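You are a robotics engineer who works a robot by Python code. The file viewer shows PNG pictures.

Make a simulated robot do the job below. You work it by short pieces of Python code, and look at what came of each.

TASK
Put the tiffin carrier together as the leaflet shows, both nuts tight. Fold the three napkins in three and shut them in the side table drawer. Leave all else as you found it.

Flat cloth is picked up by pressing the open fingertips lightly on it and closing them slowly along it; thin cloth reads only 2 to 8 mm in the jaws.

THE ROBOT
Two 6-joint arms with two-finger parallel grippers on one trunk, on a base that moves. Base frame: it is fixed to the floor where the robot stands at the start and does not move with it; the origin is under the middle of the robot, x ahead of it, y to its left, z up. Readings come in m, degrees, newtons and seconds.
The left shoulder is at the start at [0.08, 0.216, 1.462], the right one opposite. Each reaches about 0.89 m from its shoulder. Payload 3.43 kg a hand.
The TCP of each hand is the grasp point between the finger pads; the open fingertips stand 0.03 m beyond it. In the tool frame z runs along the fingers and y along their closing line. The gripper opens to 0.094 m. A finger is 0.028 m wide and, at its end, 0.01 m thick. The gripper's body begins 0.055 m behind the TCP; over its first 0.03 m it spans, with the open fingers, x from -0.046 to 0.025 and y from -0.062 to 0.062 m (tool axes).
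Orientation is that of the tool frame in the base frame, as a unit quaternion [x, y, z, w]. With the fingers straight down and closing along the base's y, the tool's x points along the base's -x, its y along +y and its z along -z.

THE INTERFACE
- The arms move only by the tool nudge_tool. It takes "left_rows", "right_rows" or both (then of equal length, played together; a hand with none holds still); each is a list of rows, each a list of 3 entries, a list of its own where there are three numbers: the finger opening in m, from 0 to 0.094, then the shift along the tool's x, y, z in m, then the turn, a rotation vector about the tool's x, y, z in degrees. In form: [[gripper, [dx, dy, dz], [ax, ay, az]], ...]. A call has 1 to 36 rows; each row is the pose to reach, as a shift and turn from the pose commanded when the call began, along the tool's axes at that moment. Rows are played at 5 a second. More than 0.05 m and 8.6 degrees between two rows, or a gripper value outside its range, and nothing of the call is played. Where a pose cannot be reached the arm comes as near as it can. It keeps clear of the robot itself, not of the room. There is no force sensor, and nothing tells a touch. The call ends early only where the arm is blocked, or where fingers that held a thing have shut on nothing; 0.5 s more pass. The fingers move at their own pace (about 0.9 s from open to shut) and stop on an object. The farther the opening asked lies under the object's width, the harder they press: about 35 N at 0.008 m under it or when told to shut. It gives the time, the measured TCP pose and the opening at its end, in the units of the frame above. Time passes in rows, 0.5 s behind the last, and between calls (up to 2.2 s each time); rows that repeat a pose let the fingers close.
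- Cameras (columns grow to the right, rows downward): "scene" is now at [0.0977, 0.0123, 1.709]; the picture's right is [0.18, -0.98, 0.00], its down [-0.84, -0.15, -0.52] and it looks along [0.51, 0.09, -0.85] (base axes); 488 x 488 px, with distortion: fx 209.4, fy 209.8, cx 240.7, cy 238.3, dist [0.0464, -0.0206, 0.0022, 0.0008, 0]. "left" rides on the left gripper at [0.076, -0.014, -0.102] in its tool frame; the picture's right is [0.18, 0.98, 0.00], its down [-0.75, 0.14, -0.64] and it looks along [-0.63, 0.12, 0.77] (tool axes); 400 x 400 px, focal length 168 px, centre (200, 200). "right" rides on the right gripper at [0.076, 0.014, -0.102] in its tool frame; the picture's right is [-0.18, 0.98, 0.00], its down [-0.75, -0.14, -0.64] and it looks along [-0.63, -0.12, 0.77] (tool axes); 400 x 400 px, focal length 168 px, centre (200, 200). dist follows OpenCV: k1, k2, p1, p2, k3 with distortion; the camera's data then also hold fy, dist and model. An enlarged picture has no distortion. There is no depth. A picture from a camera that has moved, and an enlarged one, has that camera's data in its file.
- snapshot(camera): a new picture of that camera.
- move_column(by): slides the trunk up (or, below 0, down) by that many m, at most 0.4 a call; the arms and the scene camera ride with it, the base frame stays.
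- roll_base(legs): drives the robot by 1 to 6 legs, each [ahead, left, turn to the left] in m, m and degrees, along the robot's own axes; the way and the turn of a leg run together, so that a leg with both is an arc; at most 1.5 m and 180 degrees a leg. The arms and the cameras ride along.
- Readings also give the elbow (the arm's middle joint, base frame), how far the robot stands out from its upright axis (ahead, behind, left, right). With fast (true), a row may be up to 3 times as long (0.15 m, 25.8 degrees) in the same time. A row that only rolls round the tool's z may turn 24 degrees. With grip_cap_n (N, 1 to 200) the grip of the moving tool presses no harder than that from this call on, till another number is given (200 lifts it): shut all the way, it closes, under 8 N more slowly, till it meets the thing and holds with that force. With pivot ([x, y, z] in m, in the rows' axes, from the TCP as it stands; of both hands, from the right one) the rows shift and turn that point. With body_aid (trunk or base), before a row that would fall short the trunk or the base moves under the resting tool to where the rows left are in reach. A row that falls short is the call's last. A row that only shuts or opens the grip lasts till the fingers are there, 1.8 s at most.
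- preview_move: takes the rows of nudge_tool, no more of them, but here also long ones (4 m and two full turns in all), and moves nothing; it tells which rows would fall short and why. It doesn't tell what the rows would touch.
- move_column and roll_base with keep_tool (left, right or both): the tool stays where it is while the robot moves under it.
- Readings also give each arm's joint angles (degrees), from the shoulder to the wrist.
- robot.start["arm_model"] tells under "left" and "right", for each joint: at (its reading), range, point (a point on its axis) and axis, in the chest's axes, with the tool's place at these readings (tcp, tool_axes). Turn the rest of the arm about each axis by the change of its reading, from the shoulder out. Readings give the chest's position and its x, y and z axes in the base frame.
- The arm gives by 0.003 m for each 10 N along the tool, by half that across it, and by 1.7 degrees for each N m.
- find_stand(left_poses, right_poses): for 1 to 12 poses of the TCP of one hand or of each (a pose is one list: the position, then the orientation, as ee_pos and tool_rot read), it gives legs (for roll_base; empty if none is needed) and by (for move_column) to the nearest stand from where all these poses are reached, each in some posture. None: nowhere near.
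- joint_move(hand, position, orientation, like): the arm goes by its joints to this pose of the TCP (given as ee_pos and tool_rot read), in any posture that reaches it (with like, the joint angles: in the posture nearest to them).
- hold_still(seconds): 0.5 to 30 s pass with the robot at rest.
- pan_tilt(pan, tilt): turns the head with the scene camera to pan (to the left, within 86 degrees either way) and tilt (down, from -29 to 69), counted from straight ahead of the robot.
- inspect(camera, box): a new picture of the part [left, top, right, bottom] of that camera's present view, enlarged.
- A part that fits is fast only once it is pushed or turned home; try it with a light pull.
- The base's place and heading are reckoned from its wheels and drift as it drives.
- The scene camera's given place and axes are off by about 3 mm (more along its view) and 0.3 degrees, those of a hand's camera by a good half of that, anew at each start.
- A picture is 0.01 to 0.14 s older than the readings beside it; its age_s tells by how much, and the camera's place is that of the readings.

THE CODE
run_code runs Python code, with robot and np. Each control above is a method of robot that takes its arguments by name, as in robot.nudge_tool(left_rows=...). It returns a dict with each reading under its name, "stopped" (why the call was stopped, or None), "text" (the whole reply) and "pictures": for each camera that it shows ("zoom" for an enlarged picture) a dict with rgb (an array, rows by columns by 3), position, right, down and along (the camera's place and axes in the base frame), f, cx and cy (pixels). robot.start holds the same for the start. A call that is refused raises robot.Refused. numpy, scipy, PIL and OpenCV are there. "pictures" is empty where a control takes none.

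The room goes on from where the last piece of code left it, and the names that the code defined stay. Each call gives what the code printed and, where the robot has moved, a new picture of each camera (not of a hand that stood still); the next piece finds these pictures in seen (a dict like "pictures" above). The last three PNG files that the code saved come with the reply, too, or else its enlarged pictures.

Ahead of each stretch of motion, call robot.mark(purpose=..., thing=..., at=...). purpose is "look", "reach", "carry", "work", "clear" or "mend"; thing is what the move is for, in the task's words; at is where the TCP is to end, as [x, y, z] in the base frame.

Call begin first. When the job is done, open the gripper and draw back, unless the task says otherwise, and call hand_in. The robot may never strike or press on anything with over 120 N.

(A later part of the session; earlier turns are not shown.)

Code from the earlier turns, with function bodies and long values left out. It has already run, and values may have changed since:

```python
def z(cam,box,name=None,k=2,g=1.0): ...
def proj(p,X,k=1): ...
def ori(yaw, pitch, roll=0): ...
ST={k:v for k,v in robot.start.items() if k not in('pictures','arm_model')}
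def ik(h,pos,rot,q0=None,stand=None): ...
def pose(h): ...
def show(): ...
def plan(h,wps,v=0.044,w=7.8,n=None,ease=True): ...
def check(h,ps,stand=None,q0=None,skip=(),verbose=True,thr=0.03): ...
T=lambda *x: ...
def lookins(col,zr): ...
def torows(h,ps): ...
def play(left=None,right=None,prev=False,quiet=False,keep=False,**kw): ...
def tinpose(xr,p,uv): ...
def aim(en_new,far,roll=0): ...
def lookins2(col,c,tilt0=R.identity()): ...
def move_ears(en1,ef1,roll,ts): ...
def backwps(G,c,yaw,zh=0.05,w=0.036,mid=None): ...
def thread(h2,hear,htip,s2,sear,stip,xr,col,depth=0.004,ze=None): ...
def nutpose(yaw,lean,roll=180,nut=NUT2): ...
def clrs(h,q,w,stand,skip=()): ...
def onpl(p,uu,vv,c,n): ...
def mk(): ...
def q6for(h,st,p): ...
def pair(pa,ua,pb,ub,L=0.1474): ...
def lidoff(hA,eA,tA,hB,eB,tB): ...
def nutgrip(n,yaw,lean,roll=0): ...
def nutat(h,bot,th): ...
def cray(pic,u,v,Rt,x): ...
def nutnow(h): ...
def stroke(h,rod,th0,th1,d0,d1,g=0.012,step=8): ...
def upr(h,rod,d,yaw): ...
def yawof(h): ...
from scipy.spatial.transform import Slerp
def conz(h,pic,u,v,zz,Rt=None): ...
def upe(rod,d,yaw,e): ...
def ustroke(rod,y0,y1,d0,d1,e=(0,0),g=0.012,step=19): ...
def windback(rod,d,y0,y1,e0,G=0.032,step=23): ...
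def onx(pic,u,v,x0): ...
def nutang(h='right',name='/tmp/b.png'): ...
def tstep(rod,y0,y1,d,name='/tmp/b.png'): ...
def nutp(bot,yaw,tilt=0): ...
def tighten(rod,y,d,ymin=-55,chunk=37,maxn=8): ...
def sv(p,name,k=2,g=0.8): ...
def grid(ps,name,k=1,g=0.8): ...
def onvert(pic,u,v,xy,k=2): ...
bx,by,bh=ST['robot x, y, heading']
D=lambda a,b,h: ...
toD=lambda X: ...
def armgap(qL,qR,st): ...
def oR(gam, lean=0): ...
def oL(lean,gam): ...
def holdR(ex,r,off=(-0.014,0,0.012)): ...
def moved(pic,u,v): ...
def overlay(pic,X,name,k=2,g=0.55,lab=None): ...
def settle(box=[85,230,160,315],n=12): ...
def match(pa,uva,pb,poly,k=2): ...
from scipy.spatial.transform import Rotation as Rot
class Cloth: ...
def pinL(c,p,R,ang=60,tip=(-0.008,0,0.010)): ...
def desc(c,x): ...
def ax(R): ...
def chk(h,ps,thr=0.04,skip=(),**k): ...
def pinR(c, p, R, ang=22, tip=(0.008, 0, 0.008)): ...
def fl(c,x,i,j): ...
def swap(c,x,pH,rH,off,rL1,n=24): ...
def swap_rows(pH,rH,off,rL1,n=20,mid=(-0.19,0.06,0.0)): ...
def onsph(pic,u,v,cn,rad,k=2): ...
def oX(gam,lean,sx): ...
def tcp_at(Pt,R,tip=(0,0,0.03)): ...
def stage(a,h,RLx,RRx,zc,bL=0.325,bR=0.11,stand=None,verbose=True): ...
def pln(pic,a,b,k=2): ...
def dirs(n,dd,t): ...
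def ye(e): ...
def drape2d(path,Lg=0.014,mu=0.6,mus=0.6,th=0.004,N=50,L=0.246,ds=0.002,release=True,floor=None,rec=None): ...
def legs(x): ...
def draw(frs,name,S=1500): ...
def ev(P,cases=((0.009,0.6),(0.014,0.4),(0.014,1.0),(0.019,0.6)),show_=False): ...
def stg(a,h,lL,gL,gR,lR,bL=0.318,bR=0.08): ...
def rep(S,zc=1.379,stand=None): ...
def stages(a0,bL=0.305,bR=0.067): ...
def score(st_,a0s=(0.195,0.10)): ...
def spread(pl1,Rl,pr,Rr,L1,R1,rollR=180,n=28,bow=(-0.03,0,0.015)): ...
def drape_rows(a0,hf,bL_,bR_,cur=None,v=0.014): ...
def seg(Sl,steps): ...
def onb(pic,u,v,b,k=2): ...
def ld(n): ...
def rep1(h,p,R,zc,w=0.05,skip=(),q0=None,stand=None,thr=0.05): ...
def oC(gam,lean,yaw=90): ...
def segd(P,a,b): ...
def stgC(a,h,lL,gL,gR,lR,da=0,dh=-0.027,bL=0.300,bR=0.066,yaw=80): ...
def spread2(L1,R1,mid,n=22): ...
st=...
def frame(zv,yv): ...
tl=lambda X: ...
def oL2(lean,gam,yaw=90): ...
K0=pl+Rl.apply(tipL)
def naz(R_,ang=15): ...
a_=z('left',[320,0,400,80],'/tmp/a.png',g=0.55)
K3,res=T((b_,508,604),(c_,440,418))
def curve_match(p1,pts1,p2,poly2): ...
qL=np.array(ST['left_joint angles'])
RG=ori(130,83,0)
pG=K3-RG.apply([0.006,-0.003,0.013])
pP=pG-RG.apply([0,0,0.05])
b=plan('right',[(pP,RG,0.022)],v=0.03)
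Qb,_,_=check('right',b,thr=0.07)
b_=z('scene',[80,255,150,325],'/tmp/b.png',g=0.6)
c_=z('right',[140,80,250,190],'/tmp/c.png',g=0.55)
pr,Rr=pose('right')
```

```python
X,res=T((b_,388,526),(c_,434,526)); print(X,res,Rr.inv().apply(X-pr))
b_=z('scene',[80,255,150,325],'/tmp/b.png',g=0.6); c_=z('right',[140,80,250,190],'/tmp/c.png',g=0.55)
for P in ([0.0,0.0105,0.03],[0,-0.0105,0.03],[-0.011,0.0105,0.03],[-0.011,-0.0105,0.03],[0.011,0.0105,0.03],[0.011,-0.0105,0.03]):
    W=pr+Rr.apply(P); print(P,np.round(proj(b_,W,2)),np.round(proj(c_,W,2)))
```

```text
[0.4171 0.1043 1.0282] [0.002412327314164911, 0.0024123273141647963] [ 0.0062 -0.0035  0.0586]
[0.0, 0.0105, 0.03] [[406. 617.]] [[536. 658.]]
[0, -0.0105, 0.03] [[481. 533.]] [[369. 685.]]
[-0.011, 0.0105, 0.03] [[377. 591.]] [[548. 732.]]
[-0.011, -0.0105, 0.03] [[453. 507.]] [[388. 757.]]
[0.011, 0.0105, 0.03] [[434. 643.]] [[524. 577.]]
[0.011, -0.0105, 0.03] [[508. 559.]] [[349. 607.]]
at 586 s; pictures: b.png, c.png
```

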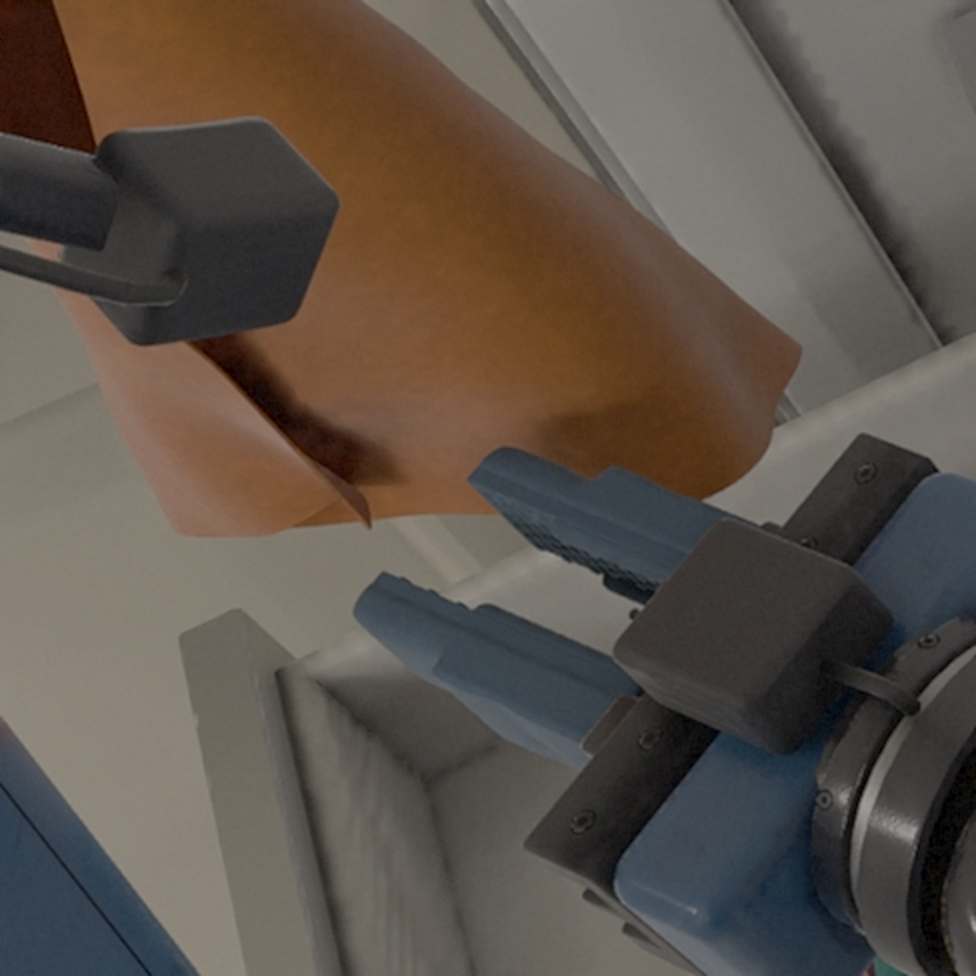

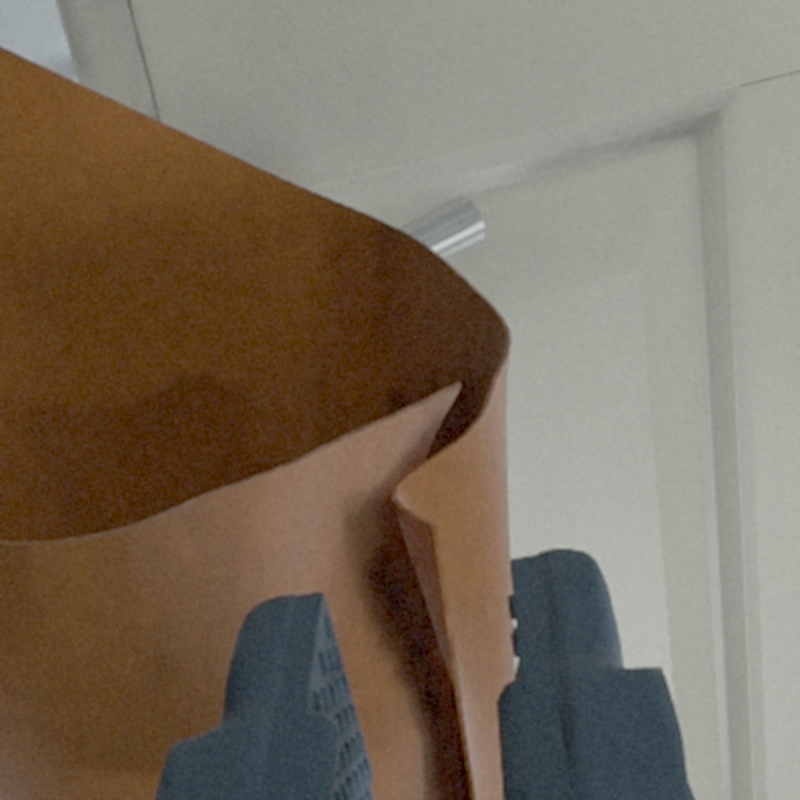

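```python
X,res=T((b_,361,539),(c_,435,525)); print(X,res,Rr.inv().apply(X-pr))
pG=pr+Rr.apply([0.0,0.0,0.049])
b=plan('right',[(pG,RG,0.022)],v=0.012)
play(right=b)
b_=z('scene',[75,255,145,325],'/tmp/b.png',g=0.6); c_=z('right',[145,100,255,210],'/tmp/c.png',g=0.55); a_=z('left',[320,0,400,80],'/tmp/a.png',g=0.55)
```

```text
[0.4136 0.1049 1.0286] [3.469034508325213e-05, 3.469034508319291e-05] [ 0.0055 -0.0012  0.0613]
right 6 rows; off mm [-0.5 -0.4  0.1] deg [-0.14  0.17 -0.06] w 0.0211
at 589 s; pictures: scene, right, b.png, c.png, a.png
```

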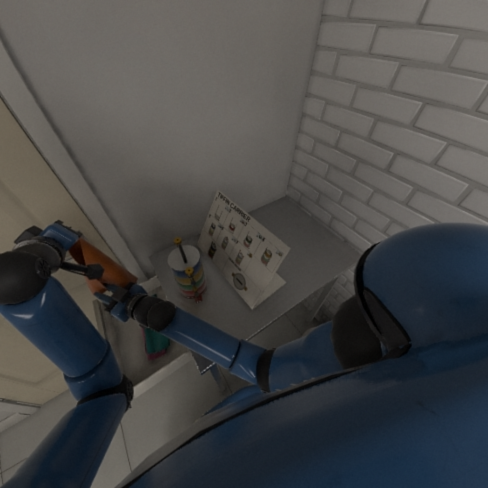

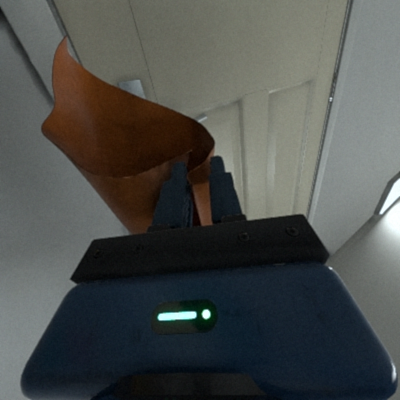

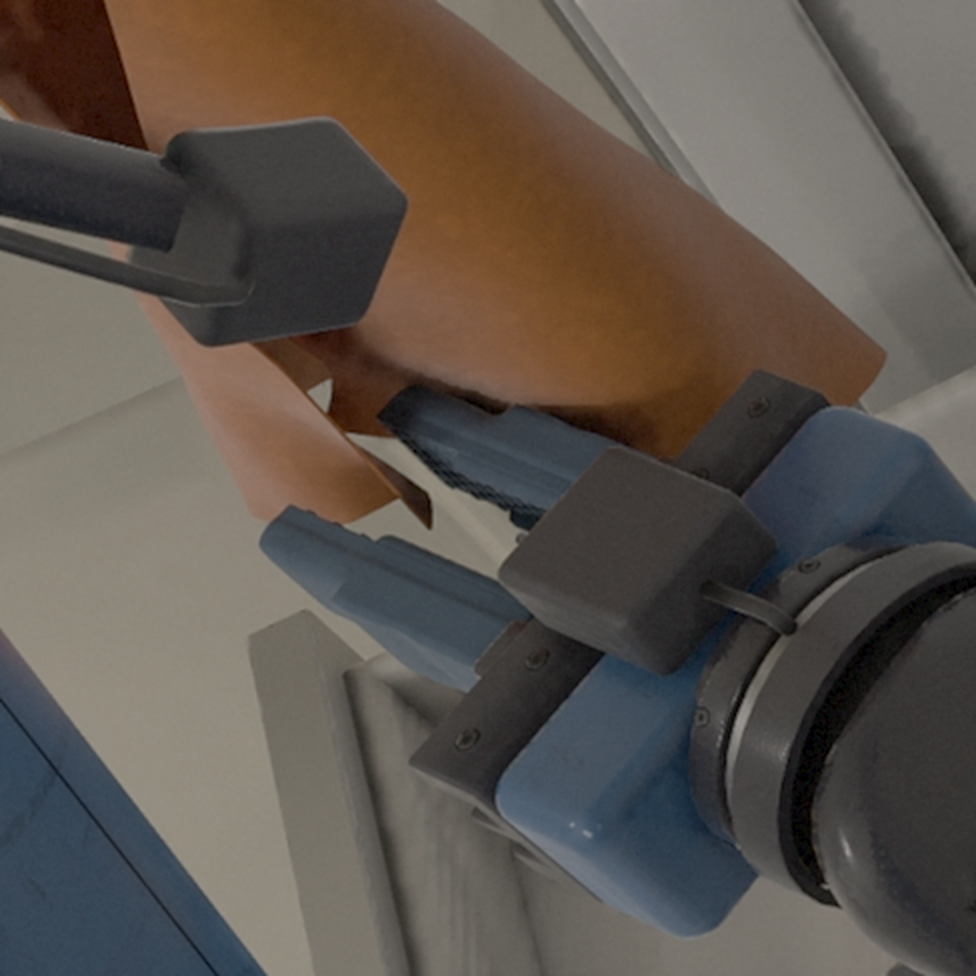

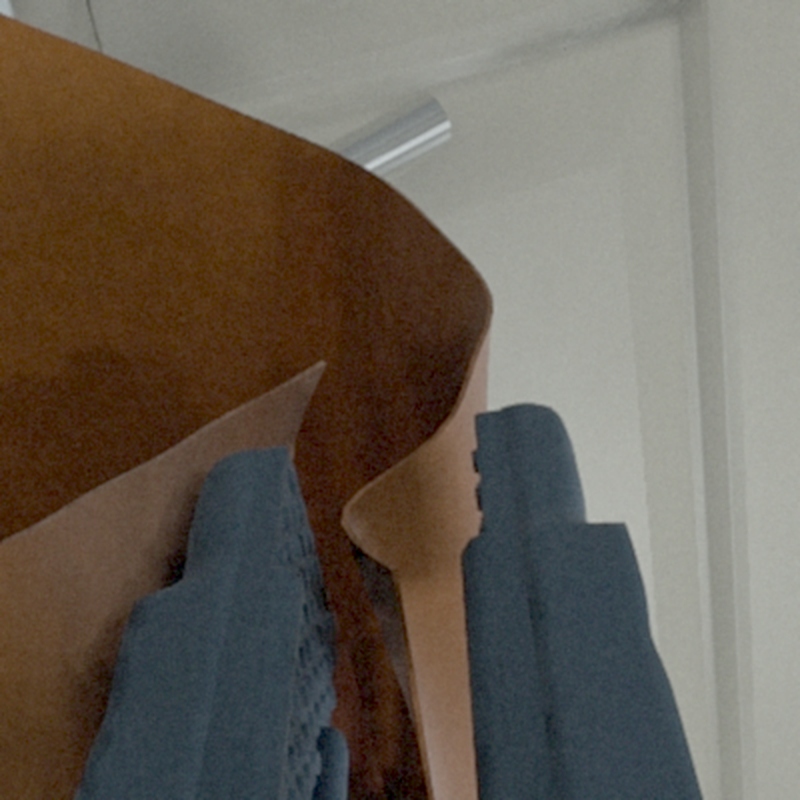

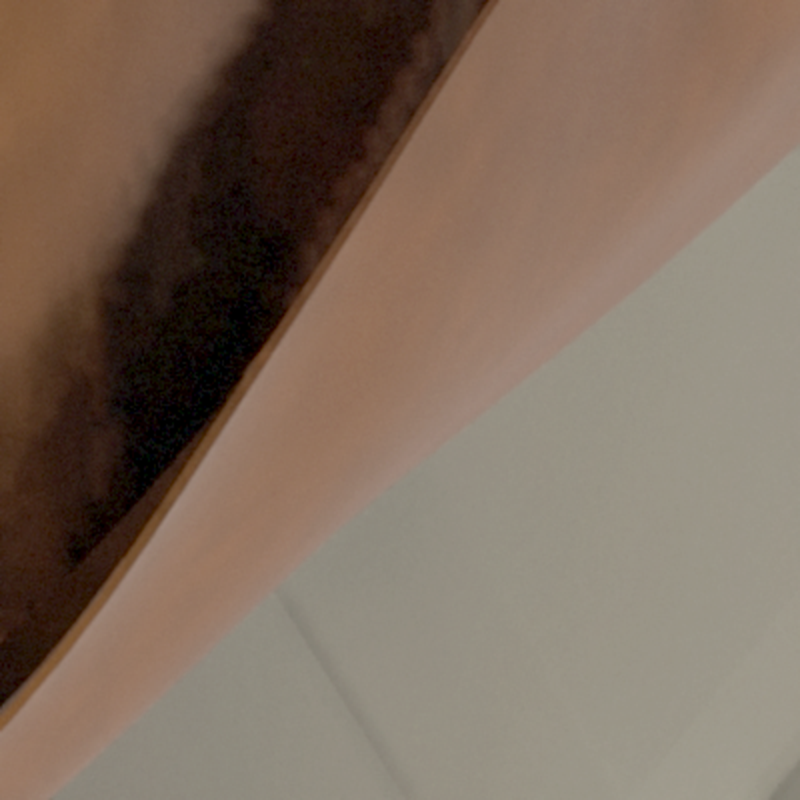

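```python
pr,Rr=pose('right')
X,res=T((b_,421,540),(c_,395,571)); print(X,res,Rr.inv().apply(X-pr))
```

```text
[0.4125 0.1053 1.0293] [0.0003345918664968851, 0.00033459186649698795] [ 0.0047 -0.0013  0.0132]
at 589 s; pictures: none, as the robot has not moved
```

```python
pG2=pG+RG.apply([0,-0.001,0.0])
play(right=[(pG2,RG,0.0),(pG2,RG,0.0)])
b_=z('scene',[60,240,160,340],'/tmp/b.png',g=0.6); c_=z('right',[145,100,255,210],'/tmp/c.png',g=0.55); show()
```

```text
right 2 rows; off mm [ 0.8  0.7 -0.1] deg [-0.19  0.11  0.27] w 0.002
left [0.4261 0.1216 1.2587] z [ 0.031  0.888 -0.459] y [-0.857 -0.212 -0.469] w 0.0016 q [-9.1, 28.1, 0.0, 135.8, -3.8, -101.3, 33.1] elb [0.406, -0.183, 1.058]
right [0.4216 0.0966 1.0354] z [-0.642  0.757 -0.123] y [-0.763 -0.646  0.004] w 0.002 q [-37.7, 8.0, 0.0, 98.5, -0.5, -23.5, 0.7] elb [0.758, -0.298, 1.006]
base [0.6034, -0.4555, 92.9] chest [0.6035, -0.4546, 1.3598] out [0.62, 0.36, 0.37, 0.33] t 590.4
at 591 s; pictures: scene, right, b.png, c.png
```

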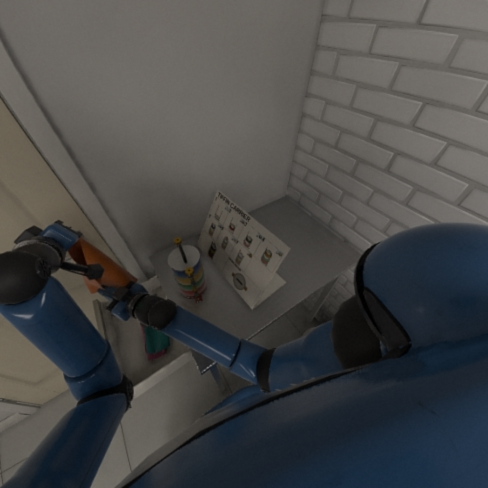

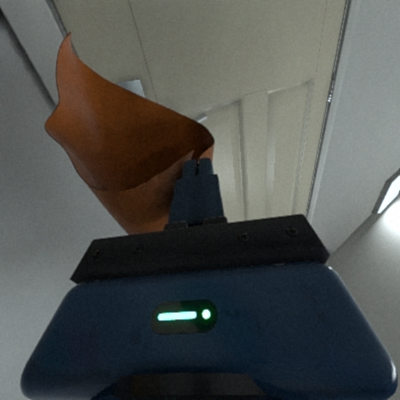

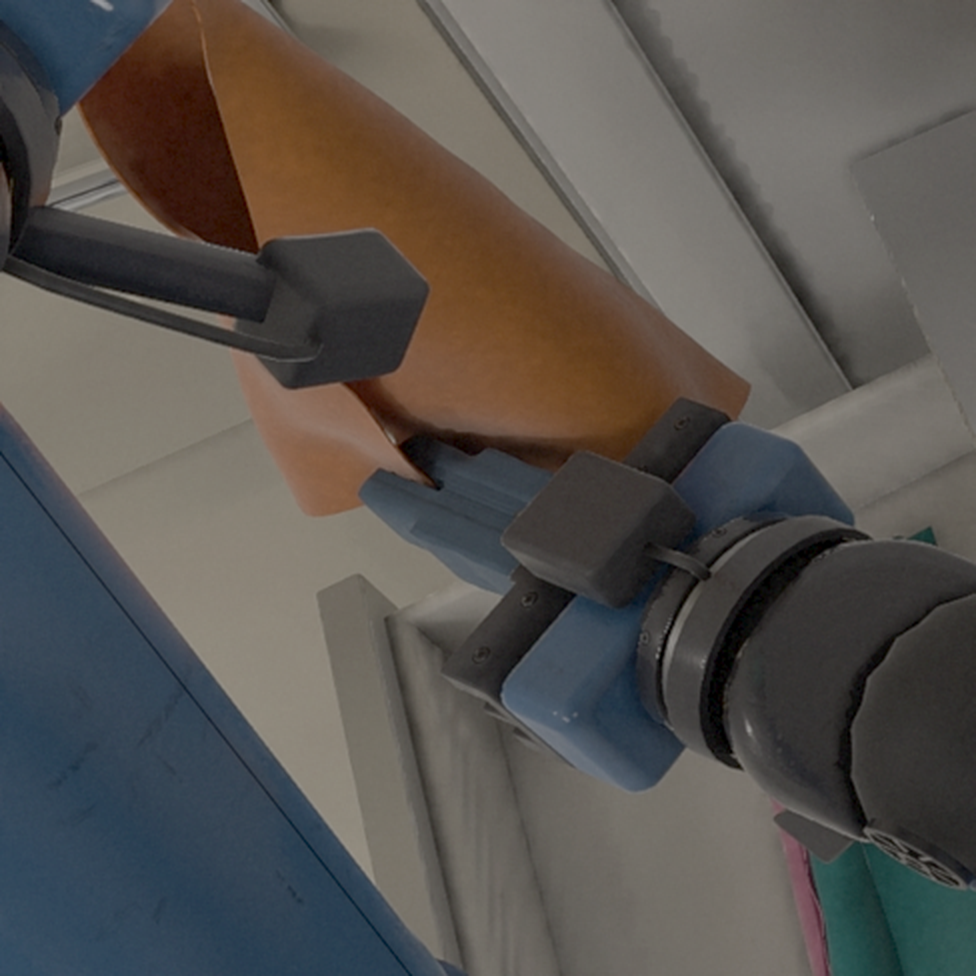

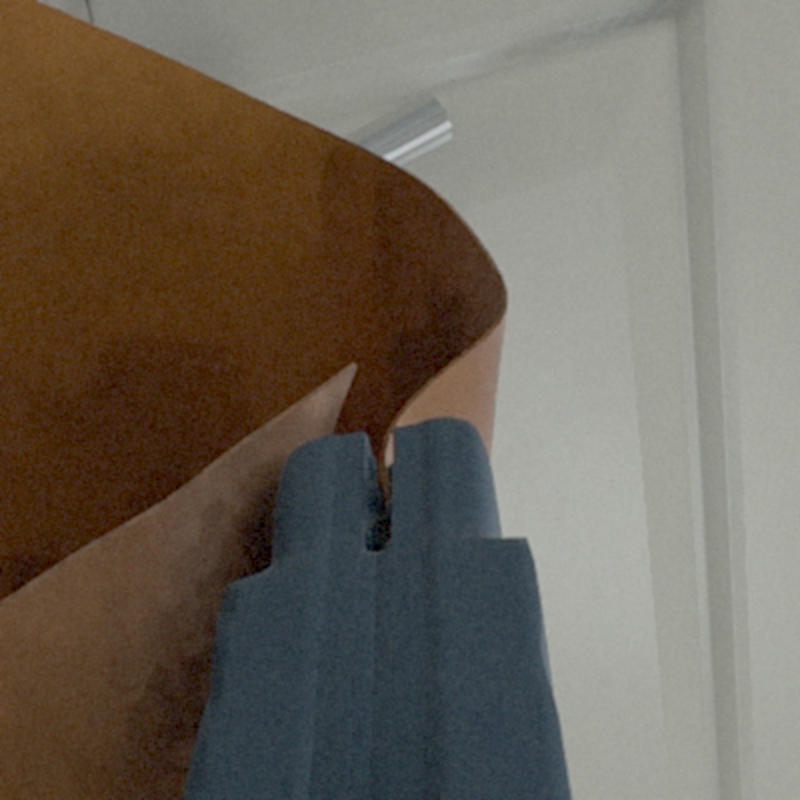

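```python
tipR=np.array([0.005,0,0.012]); tipL=np.array([-0.010,0,0.032])
def stgO(a,h,lL,gL,gR,lR,yaw=100,bL=0.286,bR=0.070,da=0,dh=0):
    RL_,RR_=oL2(lL,gL,yaw),oR(gR,lR)
    return (D(a+da,bL,h+dh)-RL_.apply(tipL),RL_,0.0),(D(a,bR,h)-RR_.apply(tipR),RR_,0.0)
def rep2(S,zc=1.3598):
    st_=(bx,by,bh,zc)
    for l,r in S:
        ql,el=ik('left',l[0],l[1],q0=[0,35,0,75,30,-90,110],stand=st_); qr,er=ik('right',r[0],r[1],q0=[-20,20,0,90,0,-80,20],stand=st_)
        print('L',np.round(ql),round(el,3),'R',np.round(qr),round(er,3),'gap',armgap(ql,qr,st_),clrs('left',ql,0.0,st_),clrs('right',qr,0.0,st_))
for lL,gL,gR,lR in [(28,14,28,-14),(20,14,15,-10),(25,20,10,-10),(30,20,12,-15),(30,10,15,-20)]:
    print((lL,gL,gR,lR)); rep2([stgO(a1,h1,lL,gL,gR,lR) for a1,h1 in [(0.195,0.31),(0.132,0.25),(0.103,0.185),(0.189,0.115),(0.115,0.066)]])
```

```text
(28, 14, 28, -14)
L [  -5.   35.    0.   87.   25. -101.  122.] 0.0 R [ -38.    9.    0.  124.   -5. -102.   36.] 0.0 gap 0.049 {} {}
L [  1.  30.   0.  83.  27. -96. 112.] 0.0 R [-46.  10.   0. 110.  -9. -91.  43.] 0.0 gap 0.035 {} {}
L [  5.  28.   0.  75.  27. -88. 105.] 0.0 R [-49.  10.   0.  98. -11. -79.  48.] 0.0 gap 0.036 {} {}
L [ -5.  29.   0.  60.  26. -72. 107.] 0.0 R [-39.   0.   0.  98.  -6. -67.  40.] 0.0 gap 0.089 {} {}
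L [  3.  30.   0.  49.  30. -67.  95.] 0.0 R [-48.   8.   0.  79. -12. -58.  51.] 0.0 gap 0.07 {} {'hand-dnear': 0.038}
(20, 14, 15, -10)
L [  -9.   37.    0.   86.   16. -103.  121.] 0.0 R [ -36.   17.    0.  117.    0. -115.   34.] 0.002 gap 0.028 {} {}
L [ -2.  31.   0.  84.  18. -98. 113.] 0.0 R [ -43.   17.    0.  104.   -2. -103.   40.] 0.0 gap 0.013 {} {}
L [  1.  28.   0.  76.  19. -89. 107.] 0.0 R [-46.  17.   0.  92.  -3. -91.  43.] 0.0 gap 0.016 {} {}
L [ -8.  30.   0.  61.  17. -74. 112.] 0.0 R [-37.   7.   0.  93.  -0. -82.  34.] 0.0 gap 0.055 {} {}
L [  0.  30.   0.  53.  20. -68. 101.] 0.0 R [-45.  15.   0.  73.  -3. -71.  43.] 0.0 gap 0.032 {} {}
(25, 20, 10, -10)
L [ -7.  32.   0.  92.  19. -97. 122.] 0.0 R [ -34.   18.    0.  115.    4. -115.   34.] 0.014 gap 0.037 {} {}
L [ -0.  27.   0.  89.  22. -92. 114.] 0.0 R [ -41.   20.    0.  101.    2. -107.   39.] 0.0 gap 0.022 {} {}
L [  3.  24.   0.  81.  23. -84. 107.] 0.0 R [-44.  19.   0.  89.   1. -95.  42.] 0.0 gap 0.02 {} {}
L [ -7.  25.   0.  67.  21. -68. 111.] 0.0 R [-35.  10.   0.  90.   3. -86.  33.] 0.0 gap 0.062 {} {}
L [  2.  25.   0.  58.  26. -63.  99.] 0.0 R [-43.  17.   0.  71.   1. -74.  40.] 0.0 gap 0.042 {} {}
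(30, 20, 12, -15)
L [ -5.  31.   0.  92.  24. -96. 123.] 0.0 R [ -33.   17.    0.  116.    8. -115.   35.] 0.001 gap 0.052 {} {}
L [  2.  26.   0.  88.  27. -91. 113.] 0.0 R [ -40.   17.    0.  104.    5. -102.   40.] 0.0 gap 0.039 {} {}
L [  5.  24.   0.  80.  29. -83. 106.] 0.0 R [-43.  16.   0.  93.   4. -90.  42.] 0.0 gap 0.037 {} {}
L [ -5.  25.   0.  66.  27. -67. 108.] 0.0 R [-33.   7.   0.  92.   7. -82.  32.] 0.0 gap 0.08 {} {}
L [  4.  25.   0.  56.  32. -63.  95.] 0.0 R [-42.  14.   0.  74.   4. -70.  39.] 0.0 gap 0.07 {} {}
(30, 10, 15, -20)
L [  -4.   37.    0.   82.   28. -102.  121.] 0.0 R [ -31.   14.    0.  119.   11. -110.   36.] 0.0 gap 0.064 {} {}
L [  2.  33.   0.  78.  30. -98. 111.] 0.0 R [-39.  14.   0. 107.   7. -97.  40.] 0.0 gap 0.052 {} {}
L [  6.  31.   0.  70.  30. -90. 104.] 0.0 R [-42.  13.   0.  96.   6. -85.  42.] 0.0 gap 0.055 {} {}
L [ -4.  33.   0.  55.  29. -74. 105.] 0.0 R [-32.   4.   0.  95.  10. -76.  31.] 0.0 gap 0.106 {} {}
L [  4.  35.   0.  41.  32. -69.  92.] 0.0 R [-41.  11.   0.  77.   7. -64.  38.] 0.0 gap 0.094 {} {}
at 591 s; pictures: none, as the robot has not moved
```

```python
def spread3(L1,R1,mid,n=20,pl_=1.0,pr_=1.0):
    pl,Rl=pose('left'); pr,Rr=pose('right'); (pL1,RL1,_),(pR1,RR1,_)=L1,R1
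    sL=Slerp([0,1],Rot.concatenate([Rl,RL1])); sR=Slerp([0,1],Rot.concatenate([Rr,RR1]))
    cR0,cR1=pr+Rr.apply(tipR),pR1+RR1.apply(tipR); d0=pl+Rl.apply(tipL)-cR0; d1=pL1+RL1.apply(tipL)-cR1; m=2*np.array(mid)-0.5*(d0+d1)
    a,b=[],[]
    for s in np.linspace(0,1,n+1)[1:]:
        t=0.7*s+0.3*(3*s*s-2*s**3); RL_,RR_=sL(t**pl_),sR(t**pr_); cR=cR0+(cR1-cR0)*t; d=(1-t)**2*d0+2*t*(1-t)*m+t*t*d1
        a.append((cR+d-RL_.apply(tipL),RL_,0.0)); b.append((cR-RR_.apply(tipR),RR_,0.0))
        print(round(t,2),round(np.linalg.norm(d),3),'inL',RL_.inv().apply(-d/np.linalg.norm(d)).round(2),'inR',RR_.inv().apply(d/np.linalg.norm(d)).round(2),(cR+d).round(3))
    print('max turn',max(np.degrees((x[1].inv()*y[1]).magnitude()) for q in (a,b) for x,y in zip(q,q[1:])))
    return a,b
L1,R1=stgO(0.185,0.315,32,16,20,-18,bL=0.282)
a,b=spread3(L1,R1,(-0.015,0.135,0.135),n=20)
Qa,_,_=check('left',a,thr=0.06);Qb,_,_=check('right',b,thr=0.06); print([armgap(x,y,st) for x,y in zip(Qa,Qb)])
```

```text
0.04 0.225 inL [0.78 0.57 0.26] inR [-0.99 -0.15  0.02] [0.423 0.157 1.246]
0.08 0.221 inL [0.75 0.61 0.26] inR [-0.99 -0.14  0.02] [0.425 0.159 1.24 ]
0.12 0.217 inL [0.71 0.65 0.25] inR [-0.99 -0.13  0.02] [0.427 0.162 1.233]
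0.17 0.213 inL [0.67 0.7  0.25] inR [-0.99 -0.12  0.02] [0.43  0.165 1.225]
0.22 0.209 inL [0.62 0.74 0.24] inR [-0.99 -0.11  0.02] [0.432 0.168 1.215]
0.27 0.205 inL [0.57 0.79 0.23] inR [-0.99 -0.1   0.03] [0.435 0.171 1.205]
0.33 0.201 inL [0.51 0.83 0.22] inR [-0.99 -0.09  0.04] [0.438 0.174 1.195]
0.39 0.197 inL [0.45 0.87 0.2 ] inR [-1.   -0.08  0.05] [0.442 0.177 1.183]
0.44 0.194 inL [0.38 0.91 0.17] inR [-0.99 -0.07  0.07] [0.445 0.18  1.17 ]
0.5 0.192 inL [0.31 0.94 0.14] inR [-0.99 -0.07  0.09] [0.449 0.183 1.157]
0.56 0.19 inL [0.24 0.96 0.1 ] inR [-0.99 -0.06  0.12] [0.453 0.186 1.143]
0.61 0.189 inL [0.18 0.98 0.06] inR [-0.99 -0.05  0.14] [0.457 0.188 1.129]
0.67 0.188 inL [0.11 0.99 0.02] inR [-0.98 -0.04  0.17] [0.461 0.191 1.114]
0.73 0.189 inL [ 0.05  1.   -0.03] inR [-0.98 -0.04  0.2 ] [0.466 0.193 1.099]
0.78 0.191 inL [-0.    1.   -0.08] inR [-0.97 -0.03  0.23] [0.47  0.195 1.084]
0.83 0.194 inL [-0.05  0.99 -0.13] inR [-0.97 -0.03  0.26] [0.475 0.197 1.069]
0.88 0.198 inL [-0.09  0.98 -0.17] inR [-0.96 -0.02  0.28] [0.479 0.198 1.054]
0.92 0.202 inL [-0.12  0.97 -0.21] inR [-0.95 -0.01  0.31] [0.483 0.2   1.04 ]
0.96 0.207 inL [-0.15  0.96 -0.25] inR [-0.95 -0.01  0.33] [0.487 0.201 1.027]
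1.0 0.212 inL [-0.17  0.95 -0.28] inR [-0.94 -0.    0.34] [0.49  0.202 1.015]
max turn 6.04066154024234
left 20 rows, ik err 0.0 q end [ -3.  32.   0.  91.  29. -99. 122.] min [ -10.   29.    0.   91.   -5. -113.   37.] max [ -3.  35.   0. 135.  29. -99. 122.] step 6.0
   near: {}
right 20 rows, ik err 0.0 q end [ -35.   13.    0.  121.    4. -108.   37.] min [ -39.    6.    0.  100.   -6. -108.    4.] max [-35.  13.   0. 121.   4. -27.  37.] step 5.0
   near: {}
[0.072, 0.064, 0.056, 0.049, 0.042, 0.035, 0.03, 0.026, 0.024, 0.024, 0.026, 0.03, 0.031, 0.034, 0.039, 0.043, 0.046, 0.049, 0.052, 0.056]
at 591 s; pictures: none, as the robot has not moved
```

```python
import io,contextlib
def tryv(L1,R1,mid,pl_,pr_,n=20):
    with contextlib.redirect_stdout(io.StringIO()):
        a,b=spread3(L1,R1,mid,n=n,pl_=pl_,pr_=pr_)
        Qa,ea,_=check('left',a);Qb,eb,_=check('right',b)
    g=[armgap(x,y,st) for x,y in zip(Qa,Qb)]
    print(pl_,pr_,'gap',min(g),g[-1],'err',round(ea,4),round(eb,4),'pitch',Qa[:,5].min().round(),Qb[:,5].min().round()); return a,b
for gl,ll in [(16,32),(8,35),(4,38)]:
    L1,R1=stgO(0.19,0.315,ll,gl,20,-20,bL=0.284)
    print(gl,ll)
    for pl_,pr_ in [(1,1),(0.8,1),(1,1.3),(0.85,1.3),(1,0.8)]: tryv(L1,R1,(-0.03,0.135,0.13),pl_,pr_)
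```

```text
16 32
1 1 gap 0.035 0.06 err 0.0 0.0 pitch -112.0 -107.0
0.8 1 gap 0.039 0.06 err 0.001 0.0 pitch -115.0 -107.0
1 1.3 gap 0.038 0.06 err 0.0 0.0 pitch -112.0 -107.0
0.85 1.3 gap 0.04 0.06 err 0.0 0.0 pitch -114.0 -107.0
1 0.8 gap 0.035 0.06 err 0.0 0.0 pitch -112.0 -107.0
8 35
1 1 gap 0.036 0.072 err 0.0038 0.0 pitch -115.0 -107.0
0.8 1 gap 0.041 0.072 err 0.0133 0.0 pitch -115.0 -107.0
1 1.3 gap 0.038 0.072 err 0.0038 0.0 pitch -115.0 -107.0
0.85 1.3 gap 0.041 0.072 err 0.0107 0.0 pitch -115.0 -107.0
1 0.8 gap 0.034 0.072 err 0.0038 0.0 pitch -115.0 -107.0
4 38
1 1 gap 0.038 0.081 err 0.0095 0.0 pitch -115.0 -107.0
0.8 1 gap 0.044 0.081 err 0.0191 0.0 pitch -115.0 -107.0
1 1.3 gap 0.04 0.081 err 0.0095 0.0 pitch -115.0 -107.0
0.85 1.3 gap 0.044 0.081 err 0.0164 0.0 pitch -115.0 -107.0
1 0.8 gap 0.036 0.081 err 0.0095 0.0 pitch -115.0 -107.0
at 591 s; pictures: none, as the robot has not moved
```

```python
L1,R1=stgO(0.19,0.315,35,13,20,-20,bL=0.282)
a,b=tryv(L1,R1,(-0.035,0.14,0.125),1,1.15)
r=robot.preview_move(left_rows=torows('left',a),right_rows=torows('right',b)); print(r['text'])
if 'every row is in reach' in r['text']:
    robot.mark(purpose='carry',thing='orange napkin',at=L1[0].tolist())
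    play(left=a,right=b); show()
```

```text
1 1.15 gap 0.041 0.069 err 0.0 0.0 pitch -113.0 -107.0
every row is in reach
left 20 rows; off mm [-0.3 -0.2 -0. ] deg [0.4  0.08 0.03] w 0.0016
right 20 rows; off mm [-0.7 -0.4  0.8] deg [ 0.32 -0.39 -0.12] w 0.002
left [0.4856 0.1956 1.0465] z [ 0.529  0.292 -0.797] y [ 0.375 -0.923 -0.089] w 0.0016 q [-2.1, 33.3, 0.0, 87.8, 32.7, -99.7, 121.6] elb [0.381, -0.156, 1.078]
right [ 0.5224 -0.0077  1.028 ] z [-0.351  0.31  -0.884] y [-0.936 -0.105  0.335] w 0.002 q [-34.1, 12.3, 0.0, 122.1, 5.6, -106.8, 37.1] elb [0.747, -0.274, 1.014]
base [0.6034, -0.4555, 92.9] chest [0.6033, -0.4544, 1.3598] out [0.69, 0.36, 0.37, 0.33] t 595.8
at 596 s; pictures: scene, right, left
```

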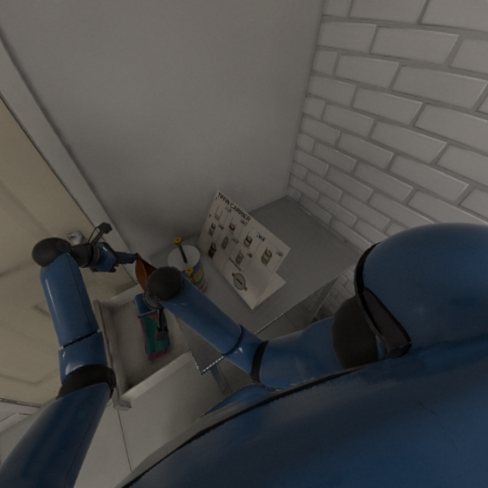

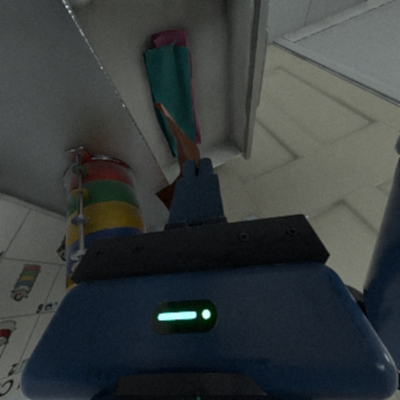

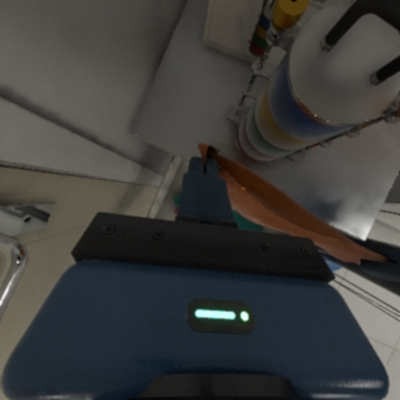

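```python
a_=z('left',[120,40,400,320],'/tmp/a.png',g=0.6); b_=z('scene',[70,240,220,390],'/tmp/b.png',g=0.6); c_=z('right',[60,40,340,320],'/tmp/c.png',g=0.6)
```

```text
at 597 s; pictures: a.png, b.png, c.png
```

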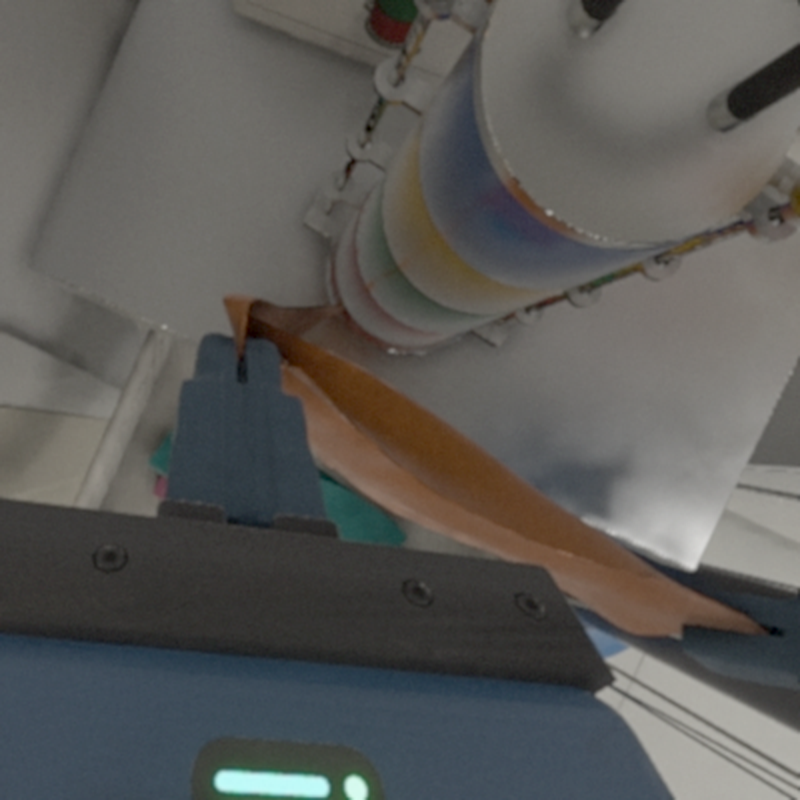

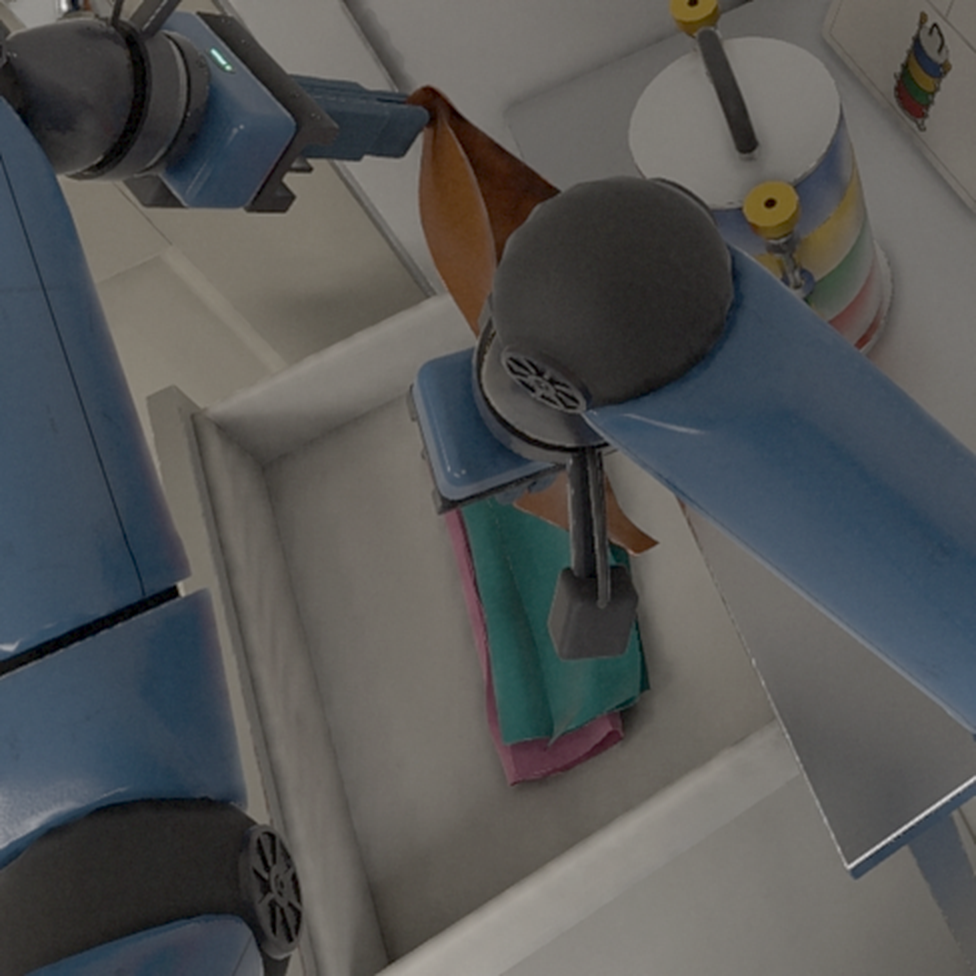

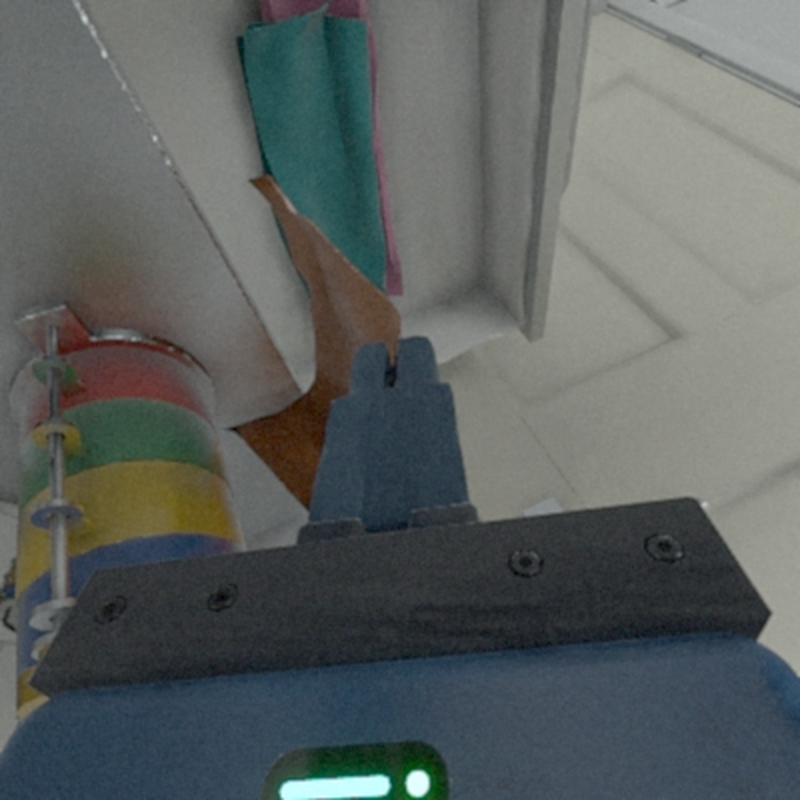

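```python
a_=z('left',[180,120,300,240],'/tmp/a.png',g=0.6); c_=z('right',[120,80,260,220],'/tmp/c.png',g=0.6); b_=z('scene',[115,240,195,340],'/tmp/b.png',g=0.6)
```

```text
at 599 s; pictures: a.png, c.png, b.png
```

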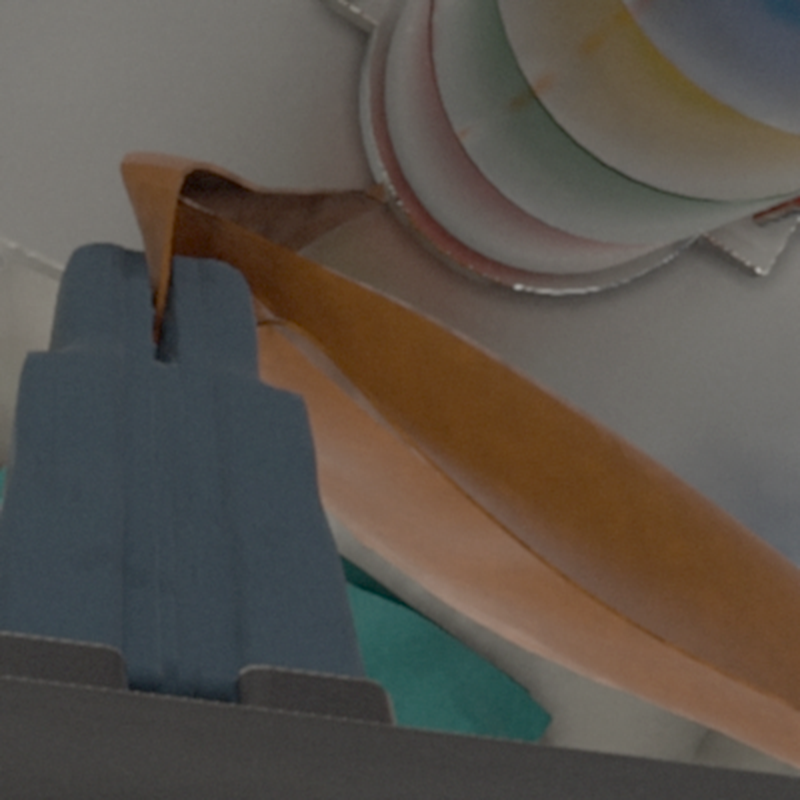

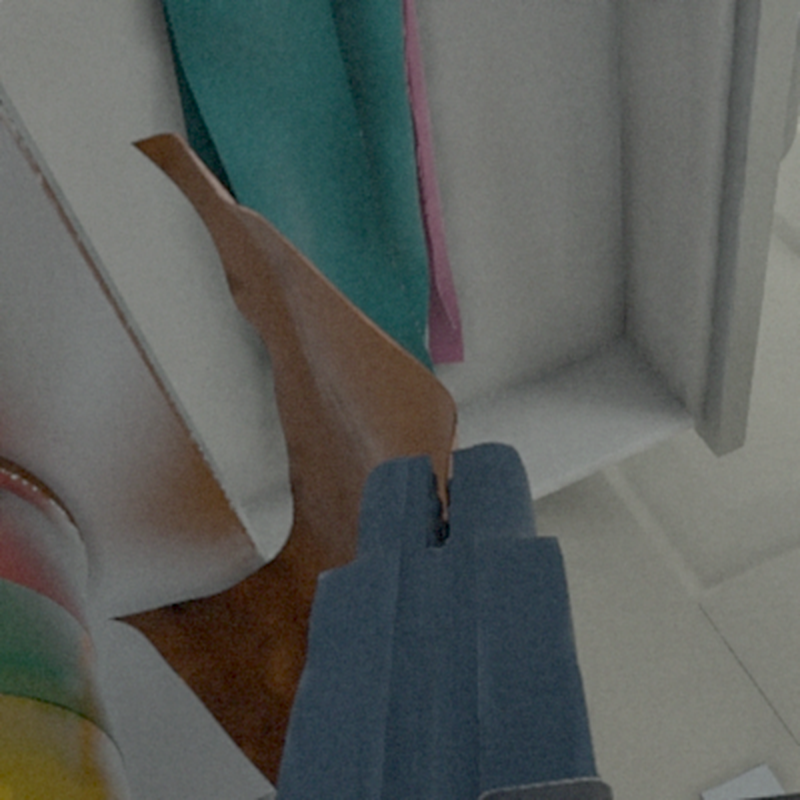

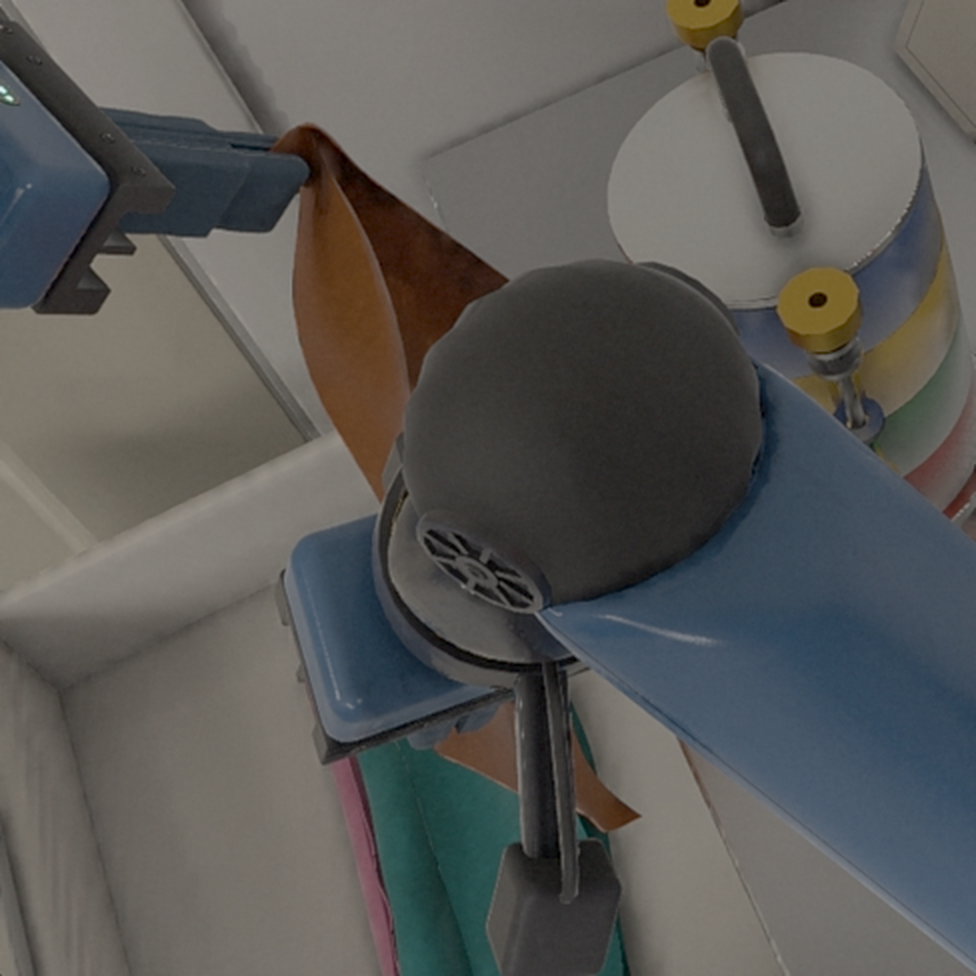

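```python
X,res=T((a_,385,195),(c_,112,618)); print('K1',toD(X),res)
X,res=T((b_,641,817),(c_,133,144)); print('K2',toD(X),res)
X,res=T((b_,305,126),(a_,150,158)); print('left bump',toD(X),res)
X,res=T((b_,437,750),(c_,456,410)); print('right bump',toD(X),res)
print('top edge'); 
P=match(b_,[(335,185),(360,225),(385,285),(403,360)],a_,[(180,198),(260,232),(330,268),(420,320),(520,385),(650,465),(800,570)]); print([toD(x).round(3) for x in P])
```

```text
K1 [0.2894 0.2379 0.1439] [0.0014684720170769607, 0.0014684720170769982]
K2 [0.2085 0.1306 0.0586] [9.557163949142005e-05, 9.557163949132954e-05]
left bump [0.2166 0.2909 0.3398] [0.0015633343194949505, 0.0015633343194949895]
right bump [0.1785 0.0758 0.284 ] [0.0008723232771733231, 0.0008723232771733121]
top edge
(335, 185) [0.5231 0.2024 1.0195] 0.0
(360, 225) [0.5265 0.1872 1.0117] 0.0
(385, 285) [0.5286 0.1628 1.0048] 0.0
(403, 360) [0.5283 0.129  1.004 ] 0.0
[array([0.218, 0.279, 0.32 ]), array([0.219, 0.264, 0.312]), array([0.219, 0.239, 0.305]), array([0.215, 0.205, 0.304])]
at 599 s; pictures: none, as the robot has not moved
```

```python
pl,Rl=pose('left');pr,Rr=pose('right')
hL=Rl.inv().apply(D(0.2166,0.2909,0.3398)-pl); hR=Rr.inv().apply(D(0.1785,0.0758,0.284)-pr); print(hL,hR)
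exL=np.array([-0.010,0,0.031]); k3=np.array([0.005,0,0.012]); k0=np.array([-0.003,0,0.014])
def stgH(a,h,lL,gL,gR,lR,yaw=140,bL=0.306,bR=0.072,da=0,dh=0,pr_=False):
    RL_,RR_=oL2(lL,gL,yaw),oR(gR,lR)
    l=(D(a+da,bL,h+dh)-RL_.apply(hL),RL_,0.0); r=(D(a,bR,h)-RR_.apply(hR),RR_,0.0)
    if pr_: print('   chord',np.linalg.norm(l[0]+RL_.apply(exL)-r[0]-RR_.apply(k3)).round(3),'exitL',toD(l[0]+RL_.apply(exL)).round(3),'K0',toD(l[0]+RL_.apply(k0)).round(3),'K3',toD(r[0]+RR_.apply(k3)).round(3))
    return l,r
for lL,gL,gR,lR,yaw in [(35,13,20,-20,140),(25,8,18,-25,140),(18,8,18,-28,140),(12,10,18,-30,135),(25,0,15,-25,140)]:
    print((lL,gL,gR,lR,yaw)); stgH(0.18,0.275,lL,gL,gR,lR,yaw,pr_=True); rep2([stgH(a1,h1,lL,gL,gR,lR,yaw) for a1,h1 in [(0.18,0.275),(0.137,0.214),(0.108,0.15)]])
```

```text
[ 0.0274 -0.0034  0.0293] [ 0.0109 -0.0004  0.0456]
(35, 13, 20, -20, 140)
   chord 0.218 exitL [0.167 0.276 0.256] K0 [0.161 0.278 0.273] K3 [0.191 0.066 0.307]
L [  1.  30.   0.  82.  33. -94. 155.] 0.0 R [ -34.   11.    0.  122.    6. -105.   37.] 0.0 gap 0.086 {} {}
L [  5.  28.   0.  74.  34. -88. 145.] 0.0 R [-39.   9.   0. 111.   4. -93.  40.] 0.0 gap 0.072 {'hand-lever': 0.032} {}
L [  9.  29.   0.  62.  36. -80. 136.] 0.0 R [-43.   9.   0. 100.   2. -81.  43.] 0.0 gap 0.075 {'hand-lever': 0.035} {}
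(25, 8, 18, -25, 140)
   chord 0.216 exitL [0.163 0.276 0.261] K0 [0.16  0.279 0.278] K3 [0.194 0.067 0.306]
L [  -2.   35.    0.   78.   24. -101.  155.] 0.0 R [ -30.   10.    0.  122.   13. -104.   37.] 0.0 gap 0.079 {} {}
L [  2.  32.   0.  72.  25. -94. 147.] 0.0 R [-36.   8.   0. 112.  10. -91.  39.] 0.0 gap 0.07 {'hand-lever': 0.031} {}
L [  5.  32.   0.  61.  25. -85. 140.] 0.0 R [-40.   8.   0. 100.   8. -79.  41.] 0.0 gap 0.077 {'hand-lever': 0.021} {}
(18, 8, 18, -28, 140)
   chord 0.215 exitL [0.161 0.276 0.263] K0 [0.16  0.279 0.281] K3 [0.195 0.067 0.305]
L [  -5.   36.    0.   78.   17. -103.  155.] 0.0 R [ -29.    9.    0.  122.   16. -101.   37.] 0.0 gap 0.069 {} {}
L [ -1.  33.   0.  73.  17. -96. 149.] 0.0 R [-35.   7.   0. 112.  13. -89.  39.] 0.0 gap 0.063 {} {}
L [  3.  32.   0.  63.  18. -87. 143.] 0.0 R [-38.   7.   0. 101.  11. -76.  40.] 0.0 gap 0.072 {'hand-lever': 0.026} {}
(12, 10, 18, -30, 135)
   chord 0.218 exitL [0.158 0.278 0.263] K0 [0.159 0.28  0.282] K3 [0.197 0.067 0.304]
L [  -7.   36.    0.   80.   10. -103.  150.] 0.0 R [ -28.    8.    0.  122.   18. -100.   37.] 0.0 gap 0.059 {} {}
L [ -3.  32.   0.  75.  11. -96. 145.] 0.0 R [-34.   6.   0. 112.  15. -87.  38.] 0.0 gap 0.054 {} {}
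L [  0.  31.   0.  66.  11. -86. 140.] 0.0 R [-37.   6.   0. 101.  13. -75.  39.] 0.0 gap 0.064 {} {}
(25, 0, 15, -25, 140)
   chord 0.213 exitL [0.161 0.275 0.264] K0 [0.158 0.281 0.282] K3 [0.194 0.069 0.306]
L [  -2.   41.    0.   69.   26. -105.  153.] 0.0 R [ -29.   12.    0.  120.   15. -106.   37.] 0.0 gap 0.083 {} {}
L [  2.  39.   0.  62.  25. -99. 145.] 0.0 R [-35.  10.   0. 110.  12. -94.  38.] 0.0 gap 0.078 {'hand-lever': 0.019} {}
L [  5.  39.   0.  49.  25. -89. 138.] 0.0 R [-38.   9.   0.  99.  11. -81.  39.] 0.0 gap 0.088 {'hand-lever': 0.007} {}
at 599 s; pictures: none, as the robot has not moved
```

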